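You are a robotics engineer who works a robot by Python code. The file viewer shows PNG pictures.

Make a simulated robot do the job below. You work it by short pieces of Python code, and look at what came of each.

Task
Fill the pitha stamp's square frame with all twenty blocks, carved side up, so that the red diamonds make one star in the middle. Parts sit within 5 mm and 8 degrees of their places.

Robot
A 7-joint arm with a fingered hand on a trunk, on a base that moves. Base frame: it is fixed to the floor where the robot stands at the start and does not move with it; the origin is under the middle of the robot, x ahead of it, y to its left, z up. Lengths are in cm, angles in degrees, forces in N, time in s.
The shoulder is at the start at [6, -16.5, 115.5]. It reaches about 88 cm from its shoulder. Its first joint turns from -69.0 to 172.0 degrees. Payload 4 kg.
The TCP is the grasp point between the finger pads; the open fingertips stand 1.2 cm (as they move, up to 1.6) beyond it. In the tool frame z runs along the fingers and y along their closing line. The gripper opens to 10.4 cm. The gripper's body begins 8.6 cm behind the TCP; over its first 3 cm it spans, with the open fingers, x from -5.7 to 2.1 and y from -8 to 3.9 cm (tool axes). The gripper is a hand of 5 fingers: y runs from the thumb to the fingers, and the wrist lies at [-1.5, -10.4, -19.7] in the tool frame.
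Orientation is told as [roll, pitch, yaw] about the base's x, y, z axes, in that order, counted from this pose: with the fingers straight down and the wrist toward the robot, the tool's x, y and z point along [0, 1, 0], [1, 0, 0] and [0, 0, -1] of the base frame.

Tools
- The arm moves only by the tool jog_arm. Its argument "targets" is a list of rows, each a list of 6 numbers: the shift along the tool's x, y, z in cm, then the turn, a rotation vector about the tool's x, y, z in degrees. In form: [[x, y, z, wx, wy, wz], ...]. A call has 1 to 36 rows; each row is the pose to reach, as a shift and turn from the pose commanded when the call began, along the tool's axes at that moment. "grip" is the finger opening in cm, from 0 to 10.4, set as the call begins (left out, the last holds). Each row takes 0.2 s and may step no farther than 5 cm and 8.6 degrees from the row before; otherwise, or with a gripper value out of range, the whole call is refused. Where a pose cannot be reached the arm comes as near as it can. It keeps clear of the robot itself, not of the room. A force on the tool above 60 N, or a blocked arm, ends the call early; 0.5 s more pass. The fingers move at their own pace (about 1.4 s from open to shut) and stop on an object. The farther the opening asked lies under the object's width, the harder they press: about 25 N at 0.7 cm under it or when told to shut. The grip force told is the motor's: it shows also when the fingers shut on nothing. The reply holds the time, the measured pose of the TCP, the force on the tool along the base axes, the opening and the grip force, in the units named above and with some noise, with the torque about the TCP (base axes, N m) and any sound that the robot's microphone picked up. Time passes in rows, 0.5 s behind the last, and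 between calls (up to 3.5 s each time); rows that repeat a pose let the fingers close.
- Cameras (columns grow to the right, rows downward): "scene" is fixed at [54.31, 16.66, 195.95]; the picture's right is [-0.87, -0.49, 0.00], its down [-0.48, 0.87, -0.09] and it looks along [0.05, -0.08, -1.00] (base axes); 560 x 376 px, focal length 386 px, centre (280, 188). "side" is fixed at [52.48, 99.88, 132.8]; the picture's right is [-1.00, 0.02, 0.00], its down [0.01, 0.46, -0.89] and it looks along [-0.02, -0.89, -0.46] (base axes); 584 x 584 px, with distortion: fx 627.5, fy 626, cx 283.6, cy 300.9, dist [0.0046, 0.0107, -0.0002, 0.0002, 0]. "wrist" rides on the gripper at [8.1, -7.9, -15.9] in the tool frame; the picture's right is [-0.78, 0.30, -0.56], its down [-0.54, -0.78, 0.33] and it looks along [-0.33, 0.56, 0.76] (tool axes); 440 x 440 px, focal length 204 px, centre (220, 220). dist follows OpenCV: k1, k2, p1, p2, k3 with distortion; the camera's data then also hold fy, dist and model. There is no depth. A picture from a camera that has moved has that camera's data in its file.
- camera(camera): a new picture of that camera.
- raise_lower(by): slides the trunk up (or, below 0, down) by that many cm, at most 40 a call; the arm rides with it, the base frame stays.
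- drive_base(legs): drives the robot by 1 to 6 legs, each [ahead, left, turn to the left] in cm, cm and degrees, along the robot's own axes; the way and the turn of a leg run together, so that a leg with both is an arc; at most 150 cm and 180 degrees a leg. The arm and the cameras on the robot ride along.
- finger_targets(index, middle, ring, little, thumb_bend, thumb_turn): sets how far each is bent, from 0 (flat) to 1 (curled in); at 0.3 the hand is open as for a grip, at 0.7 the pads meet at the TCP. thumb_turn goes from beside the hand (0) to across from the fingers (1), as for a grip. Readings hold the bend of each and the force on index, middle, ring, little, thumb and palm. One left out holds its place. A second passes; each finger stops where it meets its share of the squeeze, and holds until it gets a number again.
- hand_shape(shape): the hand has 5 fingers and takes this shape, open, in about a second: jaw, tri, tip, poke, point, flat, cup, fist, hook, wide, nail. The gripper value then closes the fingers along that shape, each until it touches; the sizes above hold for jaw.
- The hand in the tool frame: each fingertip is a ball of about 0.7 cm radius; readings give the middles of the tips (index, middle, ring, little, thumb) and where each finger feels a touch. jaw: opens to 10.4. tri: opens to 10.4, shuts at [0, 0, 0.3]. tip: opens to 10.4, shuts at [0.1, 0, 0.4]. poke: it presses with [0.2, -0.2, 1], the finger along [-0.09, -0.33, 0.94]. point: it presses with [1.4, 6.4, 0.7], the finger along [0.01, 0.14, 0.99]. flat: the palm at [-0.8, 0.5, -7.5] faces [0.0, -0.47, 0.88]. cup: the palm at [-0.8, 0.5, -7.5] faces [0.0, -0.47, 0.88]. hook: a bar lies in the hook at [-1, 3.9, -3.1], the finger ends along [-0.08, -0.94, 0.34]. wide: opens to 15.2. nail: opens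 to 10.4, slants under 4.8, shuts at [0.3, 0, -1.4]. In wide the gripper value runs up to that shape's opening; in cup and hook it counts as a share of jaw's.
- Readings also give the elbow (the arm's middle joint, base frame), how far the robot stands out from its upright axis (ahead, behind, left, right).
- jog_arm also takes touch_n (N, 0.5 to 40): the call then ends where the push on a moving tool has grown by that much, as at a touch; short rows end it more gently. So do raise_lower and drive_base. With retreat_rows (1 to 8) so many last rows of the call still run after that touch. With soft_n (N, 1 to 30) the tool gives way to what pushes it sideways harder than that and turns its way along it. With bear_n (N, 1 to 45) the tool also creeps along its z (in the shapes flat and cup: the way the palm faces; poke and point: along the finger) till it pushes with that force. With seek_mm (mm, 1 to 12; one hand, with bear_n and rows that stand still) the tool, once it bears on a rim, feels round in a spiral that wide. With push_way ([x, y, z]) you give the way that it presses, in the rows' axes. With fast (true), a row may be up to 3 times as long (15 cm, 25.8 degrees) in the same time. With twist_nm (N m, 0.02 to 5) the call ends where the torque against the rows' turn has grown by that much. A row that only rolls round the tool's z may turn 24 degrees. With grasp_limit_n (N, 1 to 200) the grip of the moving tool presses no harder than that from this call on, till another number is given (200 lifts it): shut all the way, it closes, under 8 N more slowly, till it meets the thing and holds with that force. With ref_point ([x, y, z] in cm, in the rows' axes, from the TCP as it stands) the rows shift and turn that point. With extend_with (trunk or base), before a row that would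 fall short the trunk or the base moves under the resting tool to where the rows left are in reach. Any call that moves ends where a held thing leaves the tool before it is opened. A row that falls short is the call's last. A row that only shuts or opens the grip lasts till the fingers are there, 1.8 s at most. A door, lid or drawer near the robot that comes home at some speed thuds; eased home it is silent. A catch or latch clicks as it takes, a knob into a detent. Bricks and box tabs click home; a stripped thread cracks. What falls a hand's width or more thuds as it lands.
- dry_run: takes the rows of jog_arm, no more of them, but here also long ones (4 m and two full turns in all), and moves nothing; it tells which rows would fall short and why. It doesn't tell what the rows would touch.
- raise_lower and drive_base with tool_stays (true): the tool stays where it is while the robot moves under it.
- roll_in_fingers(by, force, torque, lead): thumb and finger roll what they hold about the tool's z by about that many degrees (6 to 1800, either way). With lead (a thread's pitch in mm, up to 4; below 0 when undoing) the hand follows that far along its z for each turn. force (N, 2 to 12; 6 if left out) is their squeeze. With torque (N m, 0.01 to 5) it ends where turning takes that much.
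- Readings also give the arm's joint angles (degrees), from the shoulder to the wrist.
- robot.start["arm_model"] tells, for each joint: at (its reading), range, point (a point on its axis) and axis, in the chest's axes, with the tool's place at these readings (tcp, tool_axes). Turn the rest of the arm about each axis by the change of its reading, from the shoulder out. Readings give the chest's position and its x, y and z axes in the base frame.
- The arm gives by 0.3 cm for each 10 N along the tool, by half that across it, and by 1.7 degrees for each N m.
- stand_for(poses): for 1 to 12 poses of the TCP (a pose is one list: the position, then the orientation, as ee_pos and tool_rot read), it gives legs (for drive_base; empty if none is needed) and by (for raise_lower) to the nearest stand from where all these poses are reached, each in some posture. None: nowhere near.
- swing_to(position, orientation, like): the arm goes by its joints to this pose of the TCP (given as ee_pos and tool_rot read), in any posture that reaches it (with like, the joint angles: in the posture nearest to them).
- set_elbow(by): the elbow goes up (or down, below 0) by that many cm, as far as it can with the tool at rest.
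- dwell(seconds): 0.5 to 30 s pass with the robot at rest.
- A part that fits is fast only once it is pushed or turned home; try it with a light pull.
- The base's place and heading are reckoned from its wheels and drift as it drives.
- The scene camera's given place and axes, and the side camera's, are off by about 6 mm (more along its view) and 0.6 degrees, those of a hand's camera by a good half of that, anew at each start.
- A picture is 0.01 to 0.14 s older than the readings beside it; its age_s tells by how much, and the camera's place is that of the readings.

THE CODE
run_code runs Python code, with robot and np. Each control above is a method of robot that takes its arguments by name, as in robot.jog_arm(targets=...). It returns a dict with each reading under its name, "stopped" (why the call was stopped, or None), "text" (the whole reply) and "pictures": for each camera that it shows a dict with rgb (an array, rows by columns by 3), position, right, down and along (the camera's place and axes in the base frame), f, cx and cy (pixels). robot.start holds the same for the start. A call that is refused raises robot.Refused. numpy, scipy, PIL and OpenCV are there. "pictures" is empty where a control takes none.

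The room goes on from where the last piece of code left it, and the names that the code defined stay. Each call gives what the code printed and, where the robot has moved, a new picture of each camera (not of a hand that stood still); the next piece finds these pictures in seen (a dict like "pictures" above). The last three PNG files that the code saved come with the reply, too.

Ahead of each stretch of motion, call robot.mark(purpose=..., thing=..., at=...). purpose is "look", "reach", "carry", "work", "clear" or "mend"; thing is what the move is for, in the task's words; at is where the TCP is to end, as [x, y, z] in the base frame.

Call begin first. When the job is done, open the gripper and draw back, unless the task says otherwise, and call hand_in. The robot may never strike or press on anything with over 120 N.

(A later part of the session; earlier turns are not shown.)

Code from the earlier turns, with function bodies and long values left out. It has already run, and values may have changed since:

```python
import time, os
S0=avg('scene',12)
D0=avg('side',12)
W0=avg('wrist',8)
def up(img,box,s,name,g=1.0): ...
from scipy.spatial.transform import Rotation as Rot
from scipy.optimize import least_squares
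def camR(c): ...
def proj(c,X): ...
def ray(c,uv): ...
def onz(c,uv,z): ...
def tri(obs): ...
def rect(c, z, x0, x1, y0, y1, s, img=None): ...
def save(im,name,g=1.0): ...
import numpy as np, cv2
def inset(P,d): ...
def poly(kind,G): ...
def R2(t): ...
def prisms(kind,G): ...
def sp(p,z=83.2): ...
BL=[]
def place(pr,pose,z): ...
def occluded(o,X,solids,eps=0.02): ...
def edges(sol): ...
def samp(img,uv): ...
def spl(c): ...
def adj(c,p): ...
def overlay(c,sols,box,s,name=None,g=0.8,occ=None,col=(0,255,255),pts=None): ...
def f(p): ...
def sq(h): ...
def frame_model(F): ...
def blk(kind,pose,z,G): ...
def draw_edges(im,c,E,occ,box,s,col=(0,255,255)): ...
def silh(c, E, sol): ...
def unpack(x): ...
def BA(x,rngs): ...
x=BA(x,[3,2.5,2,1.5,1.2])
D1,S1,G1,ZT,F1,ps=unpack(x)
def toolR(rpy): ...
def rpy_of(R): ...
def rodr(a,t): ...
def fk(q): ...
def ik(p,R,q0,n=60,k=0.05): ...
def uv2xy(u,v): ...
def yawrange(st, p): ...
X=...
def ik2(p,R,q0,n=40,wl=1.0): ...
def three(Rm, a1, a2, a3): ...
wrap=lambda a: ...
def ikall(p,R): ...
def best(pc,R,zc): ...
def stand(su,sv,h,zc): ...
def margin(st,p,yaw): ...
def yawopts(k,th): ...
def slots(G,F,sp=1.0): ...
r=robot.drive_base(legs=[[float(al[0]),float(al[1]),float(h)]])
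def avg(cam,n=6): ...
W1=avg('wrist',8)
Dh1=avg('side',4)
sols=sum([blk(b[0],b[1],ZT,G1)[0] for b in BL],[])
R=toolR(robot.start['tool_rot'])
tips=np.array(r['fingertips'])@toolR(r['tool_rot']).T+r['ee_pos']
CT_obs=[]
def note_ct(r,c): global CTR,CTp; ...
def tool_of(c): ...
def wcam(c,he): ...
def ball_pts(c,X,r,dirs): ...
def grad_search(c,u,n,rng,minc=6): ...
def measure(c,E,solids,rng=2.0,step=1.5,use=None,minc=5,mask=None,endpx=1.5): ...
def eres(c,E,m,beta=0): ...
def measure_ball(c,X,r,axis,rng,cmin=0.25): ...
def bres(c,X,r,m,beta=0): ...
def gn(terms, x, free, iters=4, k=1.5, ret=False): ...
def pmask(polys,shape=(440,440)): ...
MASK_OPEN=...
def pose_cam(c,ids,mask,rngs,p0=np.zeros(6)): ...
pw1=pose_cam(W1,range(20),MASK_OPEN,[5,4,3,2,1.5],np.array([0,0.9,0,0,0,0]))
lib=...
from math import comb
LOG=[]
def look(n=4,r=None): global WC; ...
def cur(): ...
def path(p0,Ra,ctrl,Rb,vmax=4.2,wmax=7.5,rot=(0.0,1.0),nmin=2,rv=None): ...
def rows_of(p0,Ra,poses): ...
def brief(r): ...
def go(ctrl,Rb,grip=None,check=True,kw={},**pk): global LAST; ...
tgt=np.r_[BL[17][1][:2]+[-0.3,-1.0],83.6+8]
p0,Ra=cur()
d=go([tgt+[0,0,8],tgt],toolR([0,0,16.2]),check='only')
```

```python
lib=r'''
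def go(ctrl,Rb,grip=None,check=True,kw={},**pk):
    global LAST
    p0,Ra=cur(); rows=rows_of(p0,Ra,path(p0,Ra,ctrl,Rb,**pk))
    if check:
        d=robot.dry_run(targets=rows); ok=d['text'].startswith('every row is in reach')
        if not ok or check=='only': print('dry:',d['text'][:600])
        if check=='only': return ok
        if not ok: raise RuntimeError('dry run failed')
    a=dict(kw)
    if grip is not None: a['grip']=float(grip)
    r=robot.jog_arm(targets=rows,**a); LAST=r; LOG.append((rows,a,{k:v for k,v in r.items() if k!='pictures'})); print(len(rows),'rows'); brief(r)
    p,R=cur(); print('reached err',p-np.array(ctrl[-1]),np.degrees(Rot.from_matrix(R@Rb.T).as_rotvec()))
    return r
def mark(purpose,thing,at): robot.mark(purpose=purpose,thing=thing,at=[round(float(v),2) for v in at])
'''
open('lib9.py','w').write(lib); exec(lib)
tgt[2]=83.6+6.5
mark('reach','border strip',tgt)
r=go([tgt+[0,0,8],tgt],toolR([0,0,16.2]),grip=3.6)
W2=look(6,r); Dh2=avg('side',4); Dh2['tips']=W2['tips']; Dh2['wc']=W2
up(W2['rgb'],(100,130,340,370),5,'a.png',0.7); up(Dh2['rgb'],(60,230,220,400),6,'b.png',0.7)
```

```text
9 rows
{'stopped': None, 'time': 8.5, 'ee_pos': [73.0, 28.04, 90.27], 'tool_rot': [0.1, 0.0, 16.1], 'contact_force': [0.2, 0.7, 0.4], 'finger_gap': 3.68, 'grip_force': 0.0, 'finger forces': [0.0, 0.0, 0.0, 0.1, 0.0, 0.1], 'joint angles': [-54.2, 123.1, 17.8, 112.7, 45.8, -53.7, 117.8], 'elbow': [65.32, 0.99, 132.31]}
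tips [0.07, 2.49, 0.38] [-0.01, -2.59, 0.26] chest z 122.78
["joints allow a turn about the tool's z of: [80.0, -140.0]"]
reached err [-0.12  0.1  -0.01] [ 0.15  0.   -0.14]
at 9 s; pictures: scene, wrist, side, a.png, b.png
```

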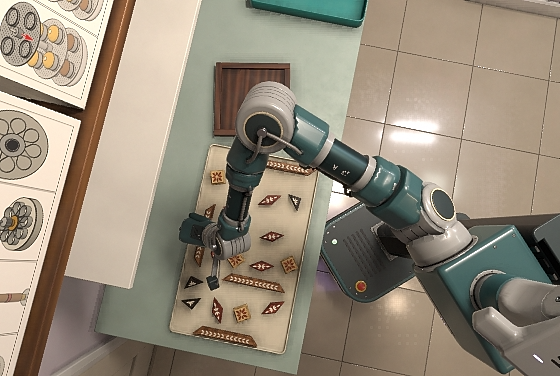

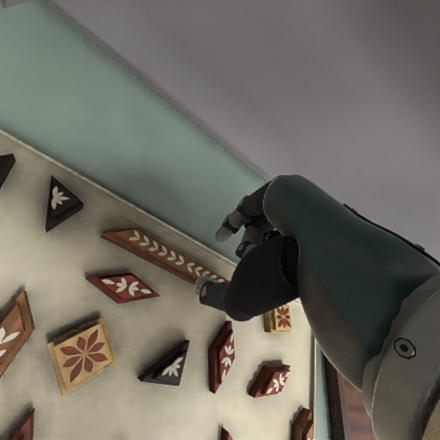

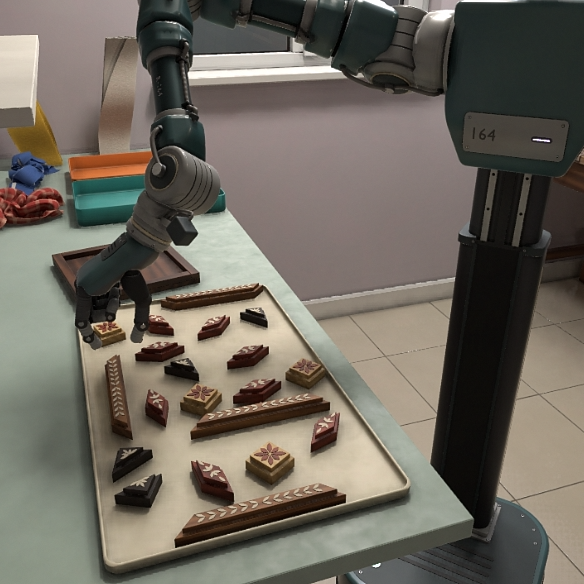

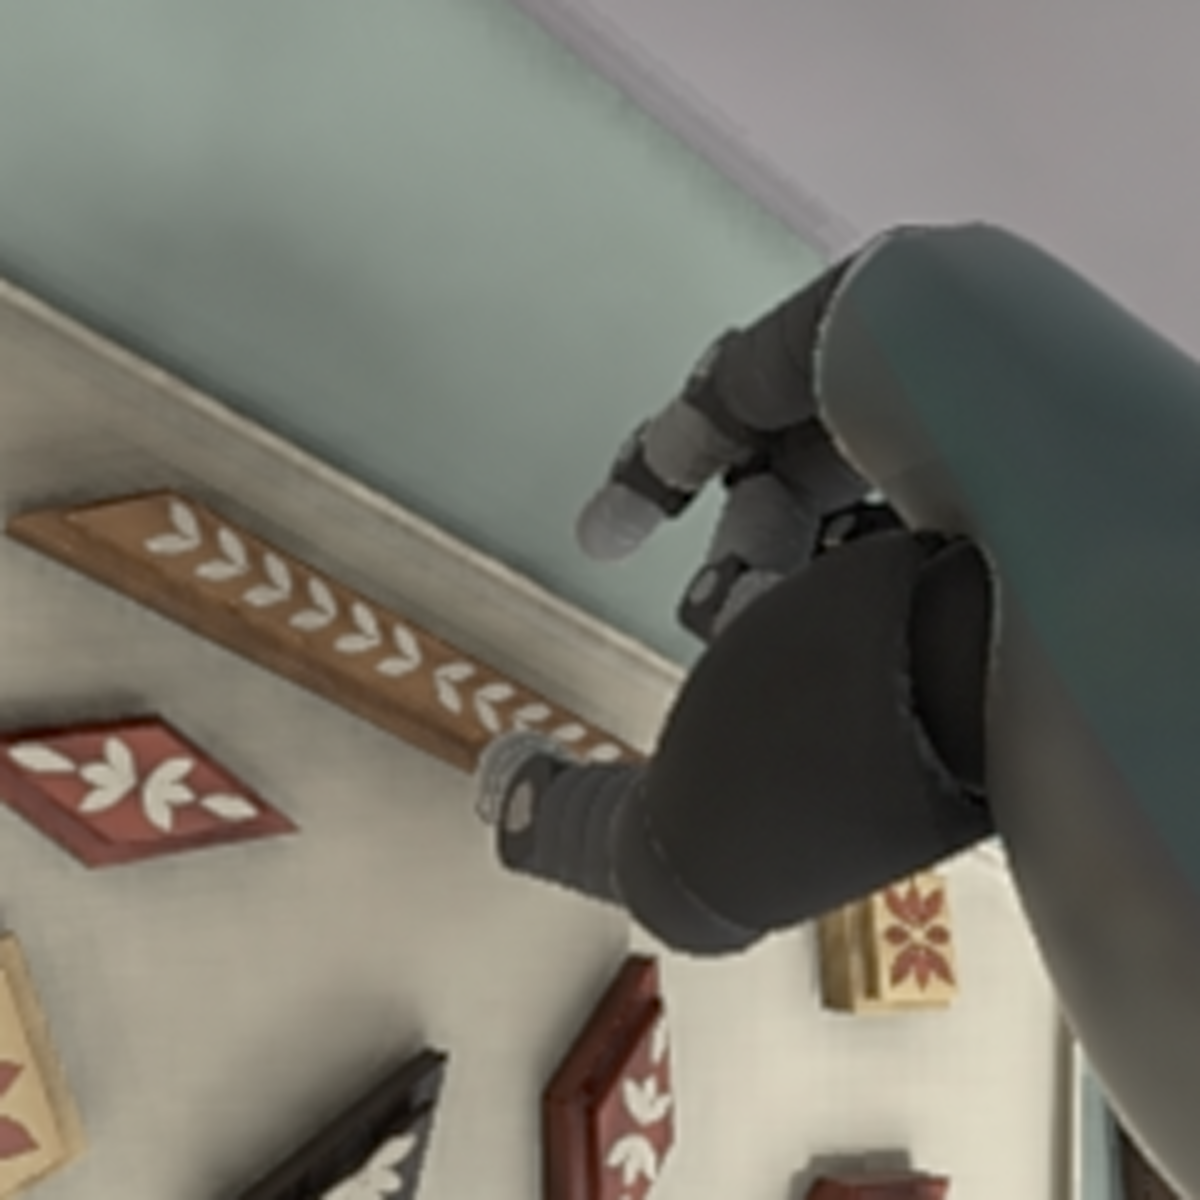

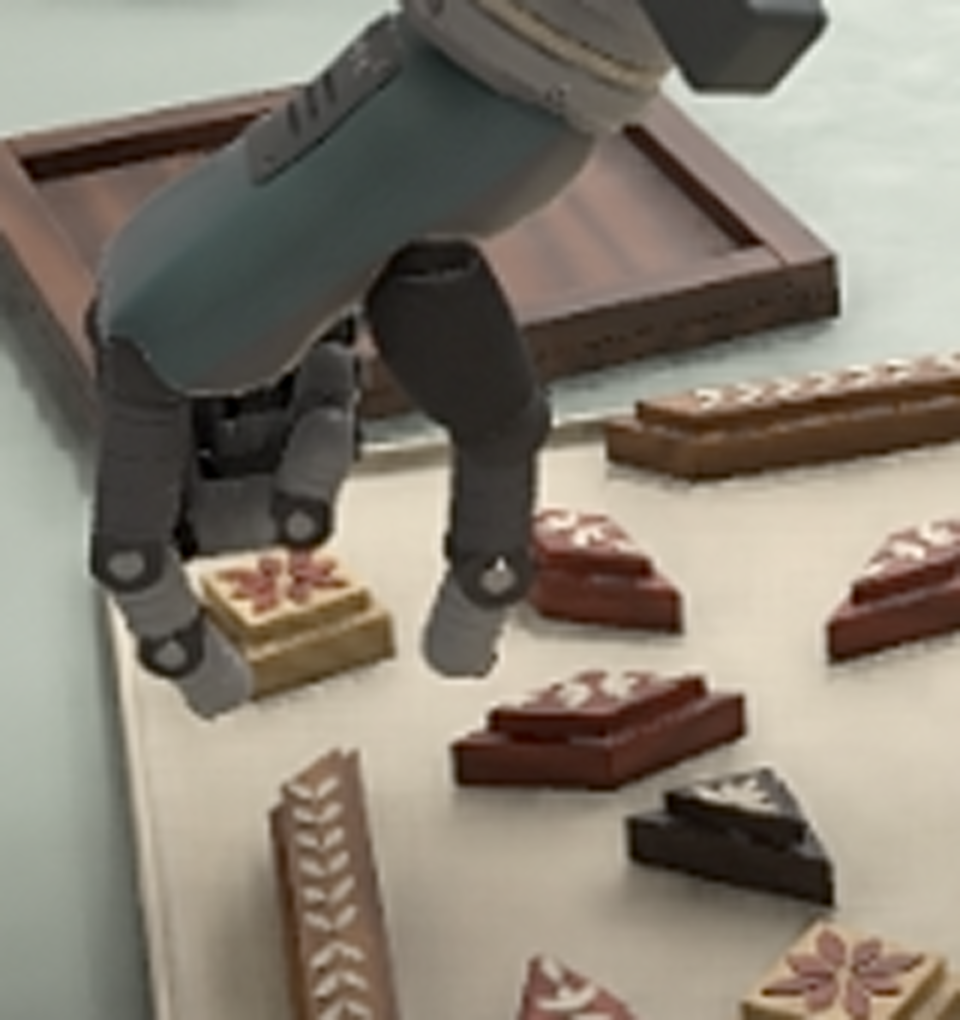

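```python
lib=r'''
GK=['a','w','g','d','h1','h2']; FK=['x','y','th','o','i','zb','zf','zt']
I_HE=list(range(0,6)); I_D=list(range(6,12)); I_S=list(range(12,18)); I_G=list(range(18,24)); I_Z=24; I_F=list(range(25,33)); I_R=[33,34]; I_BETA=[35,36,37]; NB=38
def IB(j): return list(range(NB+3*j,NB+3*j+3))
def Gof(x): return dict(zip(GK,x[18:24]))
def Fof(x): return dict(zip(FK,x[25:33]))
_cc={}
def camx(v,x):
    k=v['kind']; I={'w':I_HE,'d':I_D,'s':I_S}[k]; key=(id(v['c']),tuple(x[I]))
    if key not in _cc:
        if len(_cc)>3000: _cc.clear()
        spl(v['c']); _cc[key]=wcam(v['c'],x[I]) if k=='w' else adj(v['c'],x[I])
    return _cc[key]
def cidx(v): return {'w':I_HE+[35],'d':I_D+[36],'s':I_S+[37]}[v['kind']]
_bc={}
def blkx(j,x):
    key=(j,tuple(x[18:25]),tuple(x[IB(j)]))
    if key not in _bc:
        if len(_bc)>5000: _bc.clear()
        _bc[key]=blk(BL[j][0],x[IB(j)],x[I_Z],Gof(x))
    return _bc[key]
def distal(tips):
    gap=tips[0][1]-tips[4][1]
    ai=np.radians(np.interp(gap,[2,5.1,11.9],[-42,-32,18])); at=np.radians(np.interp(gap,[2,5.1,11.9],[30,20,-14]))
    return np.array([0,np.sin(ai),np.cos(ai)]),np.array([0,np.sin(at),np.cos(at)])
def handmask(c,tips,pad=3):
    m=pmask([[(258,190),(275,171),(440,171),(440,440),(360,440),(298,310),(250,325),(226,318),(218,290),(232,262),(231,246),(238,222)]]).astype(np.uint8)
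    cw=wcam(c,X[I_HE]); p,R=tool_of(c); di,dt=distal(tips)
    for t,d,base,rr in ((tips[0],di,(262,200),0.75),(tips[4],dt,(245,295),0.9)):
        P=np.array([t,t-2.0*d])@R.T+p; u=proj(cw,P); z=(P-cw['position'])@cw['along']; rp=cw['f']*np.array([rr,rr+0.2])/z*1.08+pad
        pts=[(u[0],rp[0]),(u[1],rp[1]),(np.array(base,float),18)]
        for (a,ra),(b,rb) in zip(pts,pts[1:]):
            for s in np.linspace(0,1,12): cv2.circle(m,tuple(int(round(q)) for q in a+(b-a)*s-0.5),int(round(ra+(rb-ra)*s)),1,-1)
    return m>0
def build(views,x,rng):
    T=[]
    for v in views:
        c=camx(v,x); ci=cidx(v); ids=v.get('ids',[]); rg=rng*v.get('rs',1); sg=max(0.15*rng,0.22)*v.get('sg',1)
        for j in ids:
            sol,E,Tg=blkx(j,x); near=sum([blkx(k,x)[0] for k in ids if np.linalg.norm(x[IB(k)][:2]-x[IB(j)][:2])<16],[])
            use=silh(c,E,sol)
            if rng<=1.6 and v['kind']!='s': use=use|np.array([t[1]=='t' or (t[0]==0 and t[1]=='v') for t in Tg])
            m=measure(c,E,near,rg,use=use,mask=v.get('mask'),step=2)
            if m is not None: T.append(((lambda y,v=v,j=j,m=m,sg=sg,b=ci[-1]: eres(camx(v,y),blkx(j,y)[1],m,y[b])/sg),ci+I_G+[I_Z]+IB(j),True))
        if v.get('frame'):
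            fs,fE=frame_model(Fof(x)); m=measure(c,fE,fs,rg,mask=v.get('mask'),step=3)
            if m is not None: T.append(((lambda y,v=v,m=m,sg=sg,b=ci[-1]: eres(camx(v,y),frame_model(Fof(y))[1],m,y[b])/sg),ci+I_F,True))
        if v.get('tips') is not None:
            p,R=tool_of(v.get('wc',v['c'])); tips=v['tips']
            for k,(t,d) in enumerate(zip((tips[0],tips[4]),distal(tips))):
                if k not in v.get('which',(0,1)): continue
                P=p+R@t; m=measure_ball(c,P,x[I_R[k]],R@d,max(rng,2.0))
                T.append(((lambda y,v=v,m=m,P=P,k=k,b=ci[-1]: bres(camx(v,y),P,y[I_R[k]],m,y[b])/(0.25*max(rng,1.6))),ci+[I_R[k]],True))
    T.append(((lambda y: np.r_[y[:3]/0.2,y[3:6]/0.2,y[6:18]/1.0,(y[33:35]-[0.7,0.8])/0.03,y[35:38]/0.5]),list(range(18))+I_R+I_BETA,False))
    return T
def runBA(views,x,rngs,free=None,iters=2):
    for rng in rngs:
        T=build(views,x,rng); fr=list(range(len(x))) if free is None else free
        x,sdv,rr=gn(T,x,fr,iters=iters,ret=True); print(rng,'med',round(float(np.median(np.abs(np.concatenate(rr)))),2),'he',x[:6],'G',x[18:25])
    s=np.zeros(len(x)); s[fr]=sdv
    return x,s
def showx(x,s):
    np.set_printoptions(precision=3)
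    for n,I in (('he',I_HE),('side',I_D),('scene',I_S),('G,zt',I_G+[I_Z]),('F',I_F),('r,beta',I_R+I_BETA)): print(n,x[I],'+-',s[I])
    np.set_printoptions(precision=2)
'''
open('lib10.py','w').write(lib); exec(lib)
# move the map into the robot frame
Rm=Rot.from_rotvec(np.radians([0,0,-pw1[5]])).as_matrix(); c0=W1['position']
mv=lambda P: Rm@(np.asarray(P)-c0-pw1[:3])+c0
X=np.zeros(NB+60); X[I_G]=[G1[k] for k in GK]; X[I_Z]=ZT-pw1[2]; X[I_R]=[0.7,0.8]
f=dict(F1); f['x'],f['y'],_=mv([f['x'],f['y'],82]); f['th']-=pw1[5]
for k in ('zb','zf','zt'): f[k]-=pw1[2]
X[I_F]=[f[k] for k in FK]
for j,b in enumerate(BL): X[IB(j)]=np.r_[mv(np.r_[b[1][:2],82])[:2],b[1][2]-pw1[5]]
X[I_D]=np.r_[mv(D1['position'])-D0['position'],x[3:6]+[0,0,-pw1[5]]]; X[I_S]=np.r_[mv(S1['position'])-S0['position'],x[9:12]+[0,0,-pw1[5]]]
ALL=list(range(20))
VIEWS=[dict(kind='d',c=D0,ids=ALL,frame=True,rs=0.8),dict(kind='s',c=S0,ids=ALL,frame=True,rs=0.7,sg=1.5),
 dict(kind='w',c=W1,ids=ALL,mask=MASK_OPEN,tips=W1['tips'],frame=True),dict(kind='w',c=W2,ids=ALL,mask=handmask(W2,W2['tips']),tips=W2['tips']),
 dict(kind='d',c=Dh1,wc=W1,tips=W1['tips']),dict(kind='d',c=Dh2,wc=W2,tips=W2['tips'])]
t=time.time()
X,sX=runBA(VIEWS,X,[4,3],free=list(range(18))+[I_Z]+I_F+list(range(NB,NB+60)))
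X,sX=runBA(VIEWS,X,[2.5,2,1.5,1.3]); showx(X,sX); print(time.time()-t)
def showv(v,box,s,name,x=None):
    x=X if x is None else x; c=camx(v,x); sols=sum([blkx(j,x)[0] for j in v.get('ids',[])],[])
    im=overlay(c,sols,box,s)
    if v.get('tips') is not None:
        p,R=tool_of(v.get('wc',v['c'])); t=np.linspace(0,6.28,60); dirs=np.outer(np.cos(t),c['right'])+np.outer(np.sin(t),c['down'])
        for k,tp in enumerate((v['tips'][0],v['tips'][4])):
            for u in (proj(c,ball_pts(c,p+R@tp,x[I_R[k]],dirs)[0])-box[:2])*s:
                if 0<=u[0]<im.shape[1] and 0<=u[1]<im.shape[0]: im[int(u[1]),int(u[0])]=(255,255,0)
    if v.get('frame'): fs,fE=frame_model(Fof(x)); draw_edges(im,c,fE,fs,box,s)
    if name: save(im,name)
    return im
showv(VIEWS[3],(30,170,300,410),5,'a.png')
save(np.hstack([showv(VIEWS[5],(70,300,160,360),8,None),showv(VIEWS[4],(150,150,240,210),8,None)]),'b.png')
im=W2['rgb'].copy(); im[VIEWS[3]['mask']]*=np.array([1.8,1,1],np.float32); up(im,(150,150,340,360),4,'c.png')
```

```text
4 med 0.4 he [-0.28  0.15  0.04  0.24  0.53 -0.08] G [ 4.18  2.4   0.05  0.44  1.32  2.02 81.17]
3 med 0.41 he [-0.4   0.32  0.29  0.33  0.54  0.  ] G [ 4.18  2.4   0.05  0.44  1.32  2.02 80.8 ]
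2.5 med 0.44 he [-0.47  0.39  0.41  0.39  0.51 -0.12] G [ 4.22  2.42  0.08  0.45  1.28  1.97 80.61]
2 med 0.51 he [-0.5   0.42  0.36  0.45  0.51 -0.27] G [ 4.23  2.42  0.08  0.45  1.25  1.98 80.47]
1.5 med 0.67 he [-0.48  0.42  0.27  0.37  0.56 -0.13] G [ 4.24  2.42  0.08  0.45  1.29  2.02 80.4 ]
1.3 med 0.62 he [-0.46  0.42  0.25  0.29  0.59  0.05] G [ 4.25  2.41  0.07  0.44  1.32  2.04 80.36]
he [-0.457  0.424  0.247  0.286  0.588  0.052] +- [0.016 0.015 0.021 0.03  0.015 0.057]
side [-0.129  0.505  0.171  0.128  0.122  0.122] +- [0.082 0.043 0.032 0.013 0.015 0.059]
scene [ 0.006 -1.091  1.061 -0.509 -0.573  0.023] +- [0.332 0.201 0.064 0.097 0.162 0.061]
G,zt [ 4.249  2.407  0.071  0.443  1.32   2.041 80.36 ] +- [0.004 0.004 0.002 0.002 0.005 0.005 0.02 ]
F [ 81.534 -14.857  28.458  11.47    9.751  79.961  81.     82.067] +- [0.042 0.028 0.068 0.008 0.01  0.025 0.027 0.024]
r,beta [0.637 0.777 0.252 0.174 0.181] +- [0.012 0.01  0.023 0.021 0.029]
9.075111389160156
at 9 s; pictures: a.png, b.png, c.png
```

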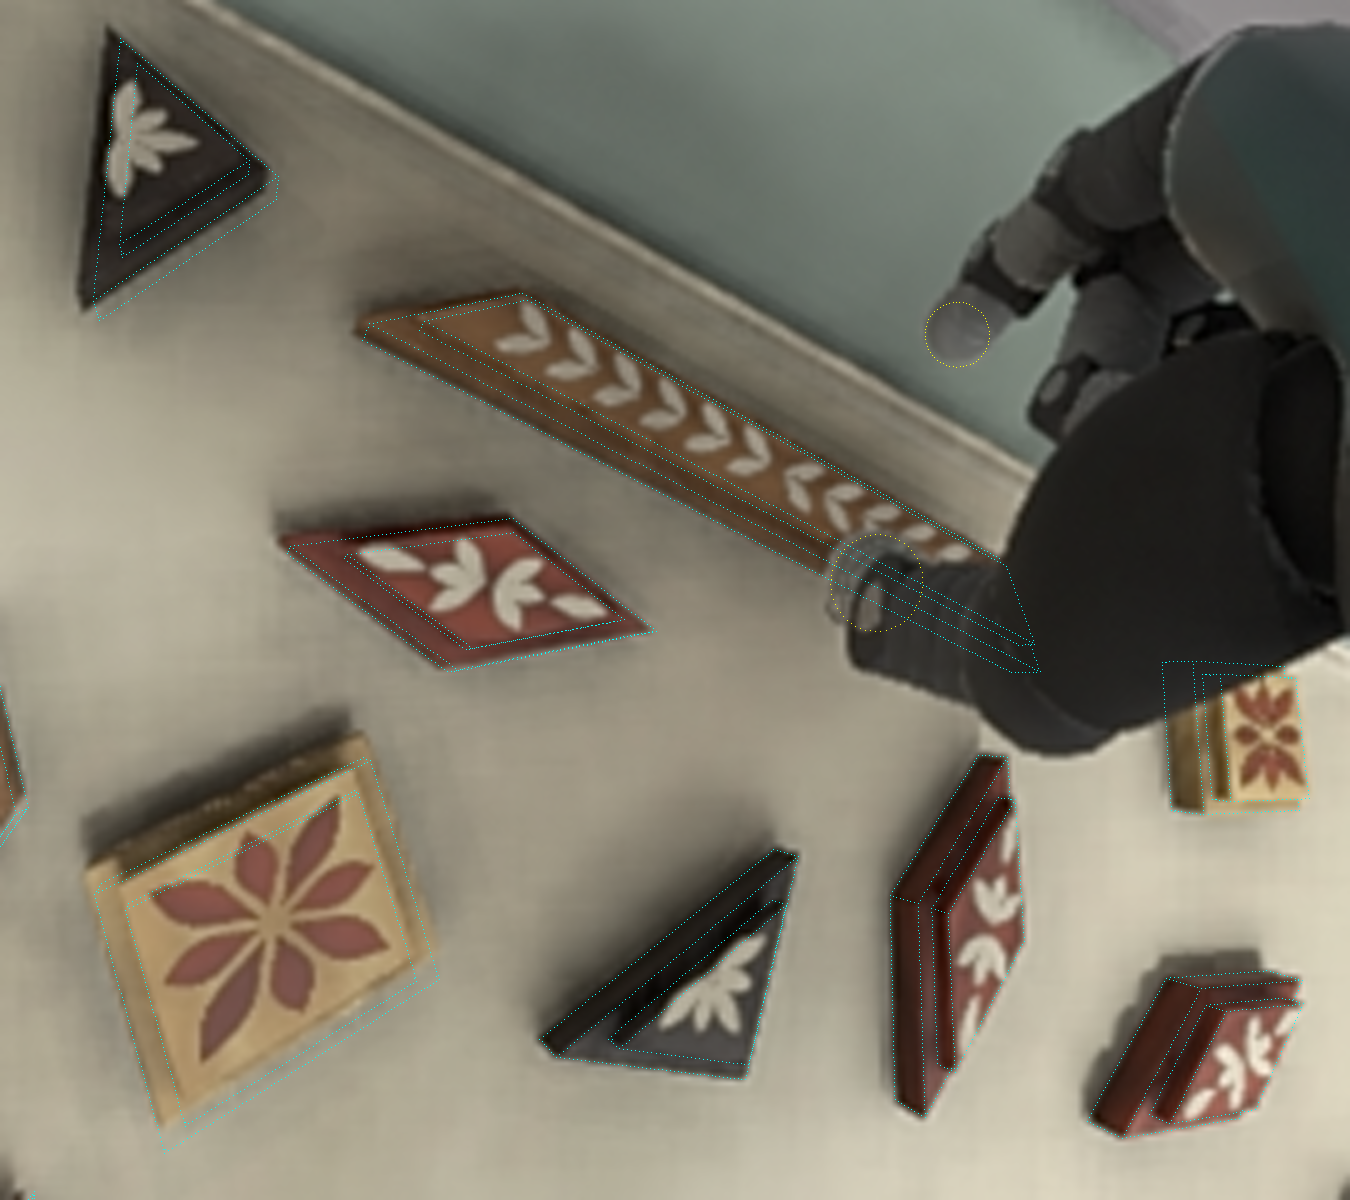

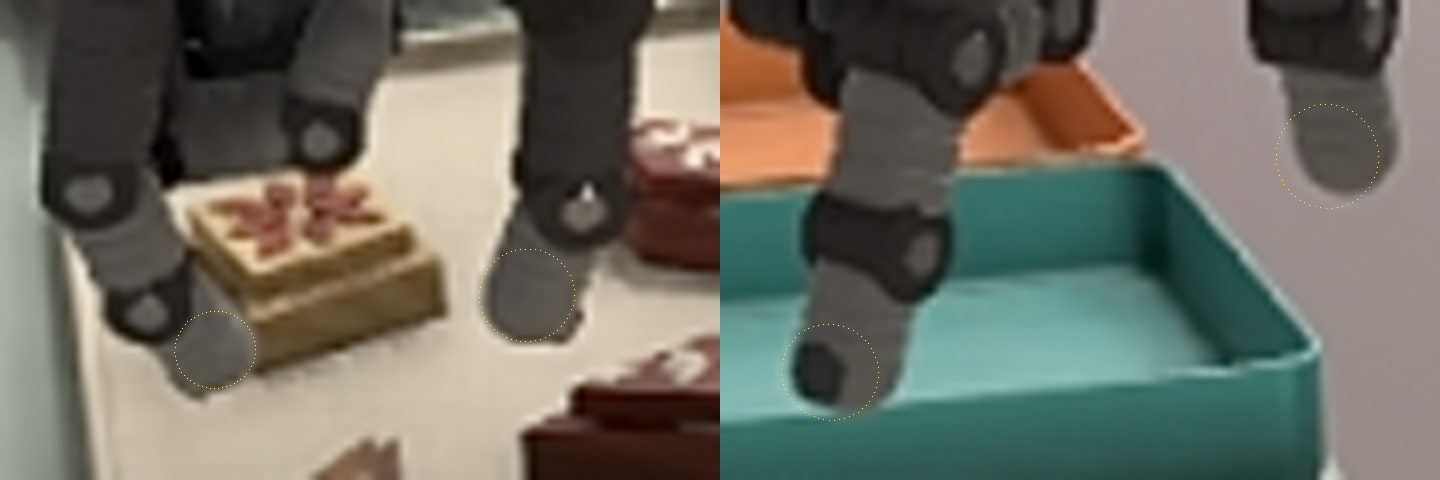

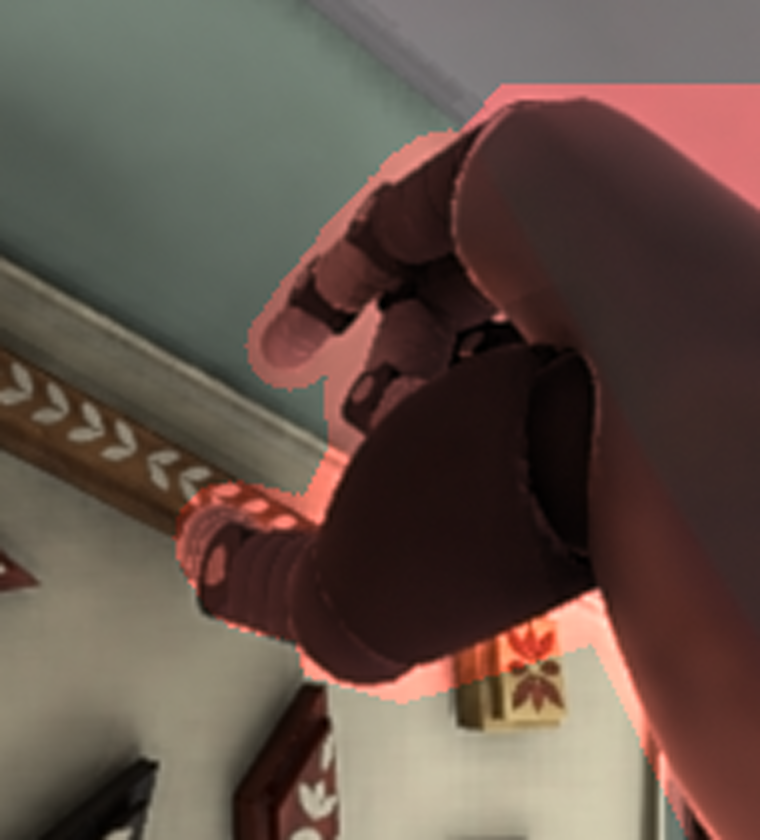

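```python
# hand-picked block-top centres in W2
def topc(j,loc=(0,0),h=None): return np.r_[BL[j][1][:2]+R2(BL[j][1][2])@np.array(loc,float),ZT+(G1['h2'] if h is None else h)]
pts=[(topc(9),np.array([272,917])/5+(30,170)),(topc(4),np.array([487,582])/5+(30,170)),(topc(8),np.array([1268,735])/5+(30,170)),(topc(17),np.array([778,470])/5+(30,170)),(topc(2),np.array([988,930])/5+(30,170))]
o=least_squares(lambda p: np.r_[np.concatenate([proj(adj(W2,p),a)[0]-b for a,b in pts]),(p-pw1)*0.5],pw1); print(o.x,o.fun)
M2=handmask(W2,W2['tips'])
pw2=pose_cam(W2,range(20),M2,[3,2,1.5,1.5],o.x)
overlay(adj(W2,pw2),sols,(30,170,300,410),5,'a.png')
print(W1['position'],W2['position'])
```

```text
[ 0.35  0.3  -0.12  0.13  0.62 -0.08] [-0.12  0.04  0.26  0.21 -0.09  0.18 -0.11 -0.29  0.06 -0.15  0.04 -0.37  0.08  0.11  0.14  0.09]
3 [ 0.31  0.32 -0.05  0.16  0.45 -0.28] 0.13849193993241982
2 [ 0.32  0.33 -0.06  0.14  0.48 -0.29] 0.12458477345311358
1.5 [ 0.36  0.33 -0.05  0.14  0.56 -0.29] 0.11463979964005354
1.5 [ 0.36  0.33 -0.05  0.13  0.56 -0.29] 0.11409255302876811
[ 49.82  27.51 128.06] [ 63.2   33.61 105.97]
at 9 s; pictures: a.png
```

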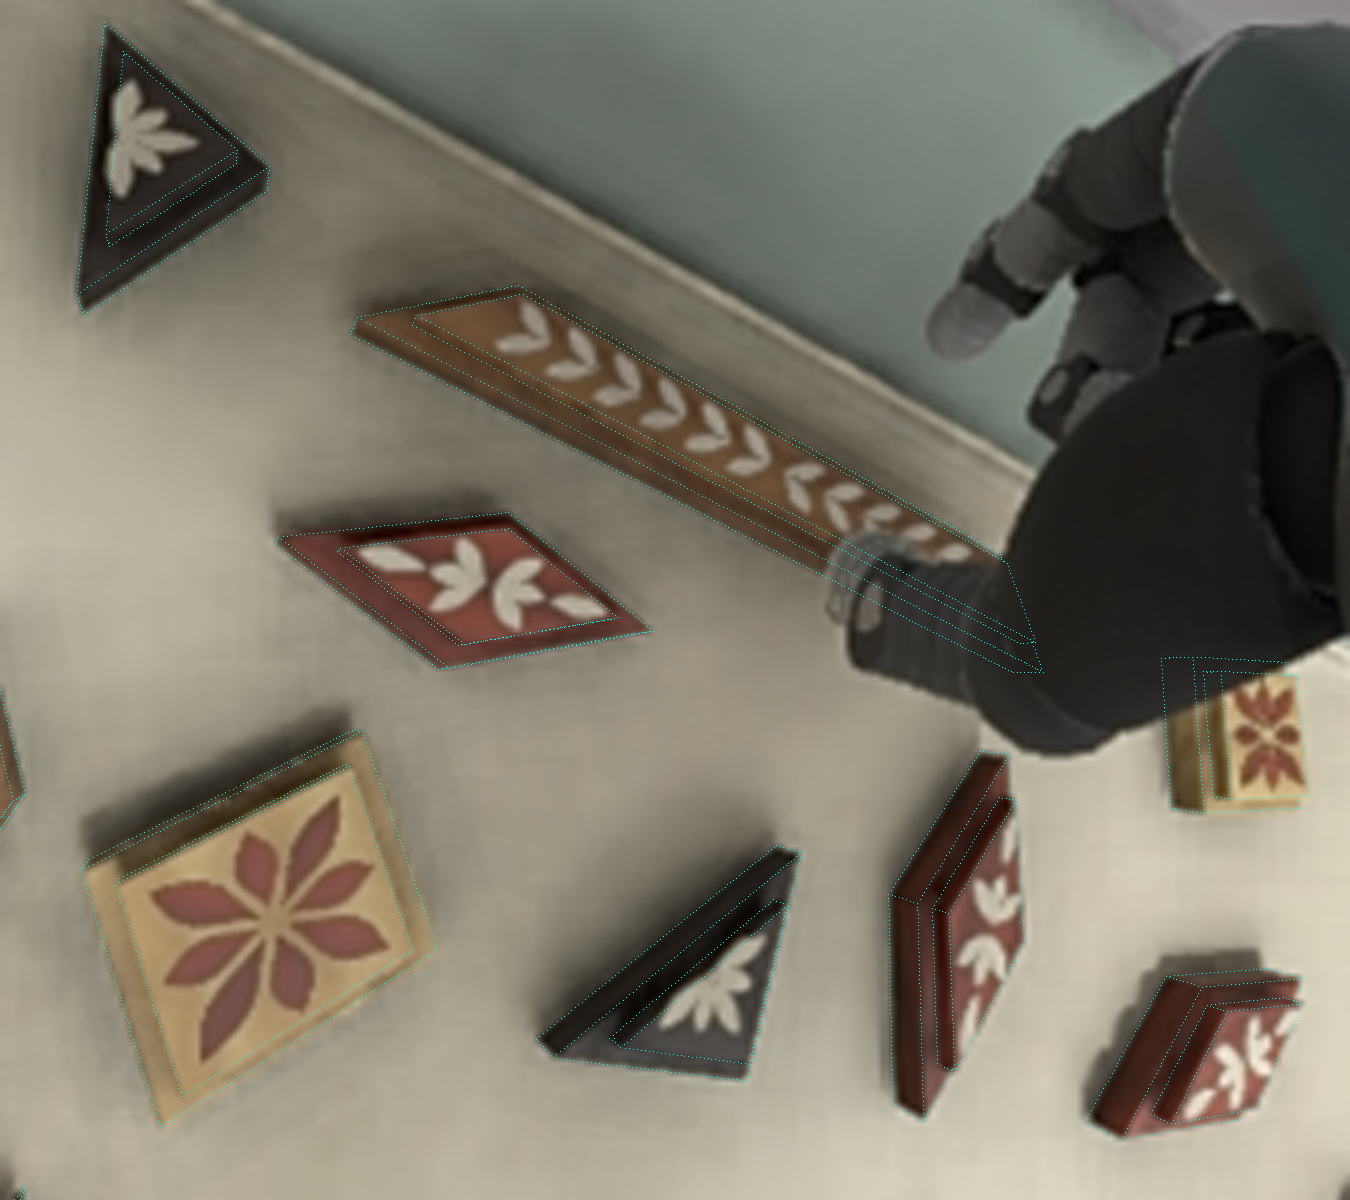

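```python
lib=r'''
def vpose(v,x):
    # tool pose of the view with its own small correction
    p,R=tool_of(v.get('wc',v['c'])); I=v.get('pi')
    if I is not None: p=p+x[I[:3]]; R=Rot.from_rotvec(np.radians(x[I[3:]])).as_matrix()@R
    return p,R
def cam_at(c,p,R,he):
    q=dict(c); q['position']=p+R@(CTp+he[:3]); M=CTR@Rot.from_rotvec(np.radians(he[3:6])).as_matrix().T@R.T
    q['right'],q['down'],q['along']=M; return q
def camx(v,x):
    k=v['kind']; I={'w':I_HE+(v.get('pi') or []),'d':I_D,'s':I_S}[k]; key=(id(v['c']),tuple(x[I]),tuple(CTp))
    if key not in _cc:
        if len(_cc)>3000: _cc.clear()
        spl(v['c']); _cc[key]=cam_at(v['c'],*vpose(v,x),x[I_HE]) if k=='w' else adj(v['c'],x[I])
    return _cc[key]
def cidx(v): return (v.get('pi') or [])+{'w':I_HE+[35],'d':I_D+[36],'s':I_S+[37]}[v['kind']]
VS=[0.03,0.05]
def build(views,x,rng):
    T=[]
    for v in views:
        c=camx(v,x); ci=cidx(v); ids=v.get('ids',[]); rg=rng*v.get('rs',1); sg=max(0.15*rng,0.22)*v.get('sg',1)
        for j in ids:
            sol,E,Tg=blkx(j,x); near=sum([blkx(k,x)[0] for k in ids if np.linalg.norm(x[IB(k)][:2]-x[IB(j)][:2])<16],[])
            use=silh(c,E,sol)
            if rng<=1.6 and v['kind']!='s': use=use|np.array([t[1]=='t' or (t[0]==0 and t[1]=='v') for t in Tg])
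            m=measure(c,E,near,rg,use=use,mask=v.get('mask'),step=2)
            if m is not None: T.append(((lambda y,v=v,j=j,m=m,sg=sg,b=ci[-1]: eres(camx(v,y),blkx(j,y)[1],m,y[b])/sg),ci+I_G+[I_Z]+IB(j),True))
        if v.get('frame'):
            fs,fE=frame_model(Fof(x)); m=measure(c,fE,fs+v.get('occ',[]),rg,mask=v.get('mask'),step=3)
            if m is not None: T.append(((lambda y,v=v,m=m,sg=sg,b=ci[-1]: eres(camx(v,y),frame_model(Fof(y))[1],m,y[b])/sg),ci+I_F,True))
        if v.get('tips') is not None:
            p,R=vpose(v,x); tips=v['tips']
            for k,(t,d) in enumerate(zip((tips[0],tips[4]),distal(tips))):
                if k not in v.get('which',(0,1)): continue
                m=measure_ball(c,p+R@t,x[I_R[k]],R@d,max(rng,2.0)*v.get('brs',1))
                def fb(y,v=v,m=m,t=t,k=k,b=ci[-1]):
                    p,R=vpose(v,y); return bres(camx(v,y),p+R@t,y[I_R[k]],m,y[b])/(0.25*max(rng,1.6))
                T.append((fb,ci+[I_R[k]],True))
        if v['kind']=='w' and v.get('pi'): T.append(((lambda y,I=v['pi']: np.r_[y[I[:3]]/VS[0],y[I[3:]]/VS[1]]),v['pi'],False))
    T.append(((lambda y: np.r_[y[:3]/0.3,y[3:6]/0.25,y[6:18]/1.0,(y[33:35]-[0.65,0.75])/0.05,y[35:38]/0.5]),list(range(18))+I_R+I_BETA,False))
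    return T
def newpi():
    global X
    X=np.r_[X,np.zeros(6)]; return list(range(len(X)-6,len(X)))
def showv(v,box,s,name,x=None):
    x=X if x is None else x; c=camx(v,x); sols=sum([blkx(j,x)[0] for j in v.get('ids',[])],[])
    im=overlay(c,sols,box,s)
    if v.get('tips') is not None:
        p,R=vpose(v,x); t=np.linspace(0,6.28,60); dirs=np.outer(np.cos(t),c['right'])+np.outer(np.sin(t),c['down'])
        for k,tp in enumerate((v['tips'][0],v['tips'][4])):
            for u in (proj(c,ball_pts(c,p+R@tp,x[I_R[k]],dirs)[0])-box[:2])*s:
                if 0<=u[0]<im.shape[1] and 0<=u[1]<im.shape[0]: im[int(u[1]),int(u[0])]=(255,255,0)
    if v.get('frame'): fs,fE=frame_model(Fof(x)); draw_edges(im,c,fE,fs+v.get('occ',[]),box,s)
    if name: save(im,name)
    return im
'''
open('lib11.py','w').write(lib); exec(lib); _cc.clear()
he0=np.array([-0.4,0.35,0.2,0.2,0.4,0.0])
X=np.zeros(NB+60); X[I_HE]=he0; X[I_G]=[G1[k] for k in GK]; X[I_Z]=ZT; X[I_R]=[0.65,0.75]; X[I_F]=[F1[k] for k in FK]
for j,b in enumerate(BL): X[IB(j)]=b[1]
X[I_D]=x[:6]; X[I_S]=x[6:12]
P1=newpi();P2=newpi()
VIEWS[2]['pi']=P1;VIEWS[4]['pi']=P1;VIEWS[3]['pi']=P2;VIEWS[5]['pi']=P2; VIEWS[3]['mask']=M2
VIEWS[4]['brs']=VIEWS[5]['brs']=1.5
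for v,pw in ((VIEWS[2],pw1),(VIEWS[3],pw2)):
    tc=adj(v['c'],pw); I=v['pi']
    def f(p):
        y=X.copy(); y[I]=p; c=camx(v,y); return np.r_[c['position']-tc['position'],20*(camR(c)-camR(tc)).ravel()]
    X[I]=least_squares(f,np.zeros(6)+0.01).x; print(X[I])
VS=[0.3,0.3]; X,sX=runBA(VIEWS,X,[2,2,1.5]); showx(X,sX); print(X[P1],X[P2])
save(np.hstack([showv(VIEWS[5],(70,300,160,360),8,None),showv(VIEWS[4],(150,150,240,210),8,None)]),'b.png')
Xl=X.copy()
VS=[0.1,0.1]; X,sX=runBA(VIEWS,X,[1.5,1.5]); print(X[P1],X[P2])
VS=[0.03,0.04]; X,sX=runBA(VIEWS,X,[1.5,1.5,1.3]); showx(X,sX); print(X[P1],X[P2])
showv(VIEWS[3],(30,170,300,410),5,'a.png')
save(np.vstack([np.hstack([showv(VIEWS[5],(70,300,160,360),8,None),showv(VIEWS[4],(150,150,240,210),8,None)]),np.hstack([showv(VIEWS[2],(200,180,290,240),8,None),showv(VIEWS[2],(160,295,250,355),8,None)])]),'c.png')
```

```text
[-0.21  0.86 -0.07 -0.11 -0.11 -0.25]
[-0.19  0.52  0.12 -0.2   0.26 -0.29]
2 med 0.35 he [-0.43  0.34  0.43  0.06  0.12  0.02] G [ 4.23  2.43  0.05  0.44  1.3   2.02 80.62]
2 med 0.36 he [-0.5   0.31  0.57 -0.06  0.09 -0.12] G [ 4.24  2.43  0.05  0.44  1.29  2.02 80.39]
1.5 med 0.54 he [-0.51  0.35  0.59  0.07  0.12 -0.08] G [ 4.24  2.44  0.06  0.44  1.31  2.03 80.37]
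he [-0.512  0.354  0.589  0.067  0.119 -0.08 ] +- [0.047 0.038 0.036 0.115 0.16  0.087]
side [-0.15   0.148 -0.173  0.051  0.118  0.287] +- [0.323 0.239 0.209 0.013 0.016 0.209]
scene [ 0.283 -0.94   0.723 -0.603 -0.535  0.176] +- [0.382 0.286 0.259 0.1   0.164 0.21 ]
G,zt [ 4.242  2.444  0.061  0.445  1.314  2.03  80.373] +- [0.008 0.005 0.002 0.002 0.005 0.005 0.21 ]
F [ 81.737 -14.748  28.597  11.438   9.729  79.959  81.001  82.091] +- [0.267 0.23  0.213 0.021 0.019 0.21  0.21  0.21 ]
r,beta [0.683 0.736 0.026 0.089 0.101] +- [0.011 0.009 0.023 0.02  0.029]
[-0.12  0.05  0.02  0.    0.23 -0.02] [ 0.11  0.02 -0.07  0.01  0.09 -0.06]
1.5 med 0.54 he [-0.54  0.37  0.58  0.12  0.22 -0.04] G [ 4.24  2.45  0.06  0.44  1.32  2.03 80.39]
1.5 med 0.54 he [-0.53  0.37  0.58  0.12  0.21 -0.03] G [ 4.24  2.45  0.06  0.44  1.32  2.03 80.38]
[-0.12  0.02  0.05  0.03  0.1   0.02] [ 0.12 -0.01 -0.05 -0.07  0.01 -0.02]
1.5 med 0.54 he [-0.56  0.4   0.62  0.13  0.24 -0.02] G [ 4.22  2.44  0.06  0.44  1.32  2.03 80.48]
1.5 med 0.54 he [-0.56  0.4   0.62  0.14  0.25 -0.03] G [ 4.22  2.44  0.06  0.44  1.32  2.03 80.49]
1.3 med 0.52 he [-0.56  0.4   0.61  0.14  0.25 -0.04] G [ 4.22  2.44  0.06  0.44  1.32  2.03 80.5 ]
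he [-0.565  0.405  0.614  0.136  0.253 -0.037] +- [0.019 0.02  0.024 0.041 0.034 0.079]
side [-0.056 -0.178 -0.27   0.054  0.138  0.275] +- [0.107 0.092 0.049 0.012 0.015 0.083]
scene [ 0.036 -0.836  0.235 -0.631 -0.685  0.166] +- [0.324 0.199 0.128 0.096 0.16  0.084]
G,zt [ 4.218  2.438  0.06   0.44   1.324  2.029 80.497] +- [0.006 0.005 0.002 0.002 0.005 0.005 0.039]
F [ 81.66  -14.569  28.59   11.388   9.687  80.084  81.112  82.204] +- [0.071 0.068 0.091 0.016 0.015 0.042 0.042 0.04 ]
r,beta [0.688 0.735 0.005 0.075 0.081] +- [0.009 0.009 0.022 0.02  0.028]
[-0.08  0.01 -0.    0.03  0.07  0.02] [ 0.08 -0.01  0.   -0.07 -0.02 -0.02]
at 9 s; pictures: b.png, a.png, c.png
```

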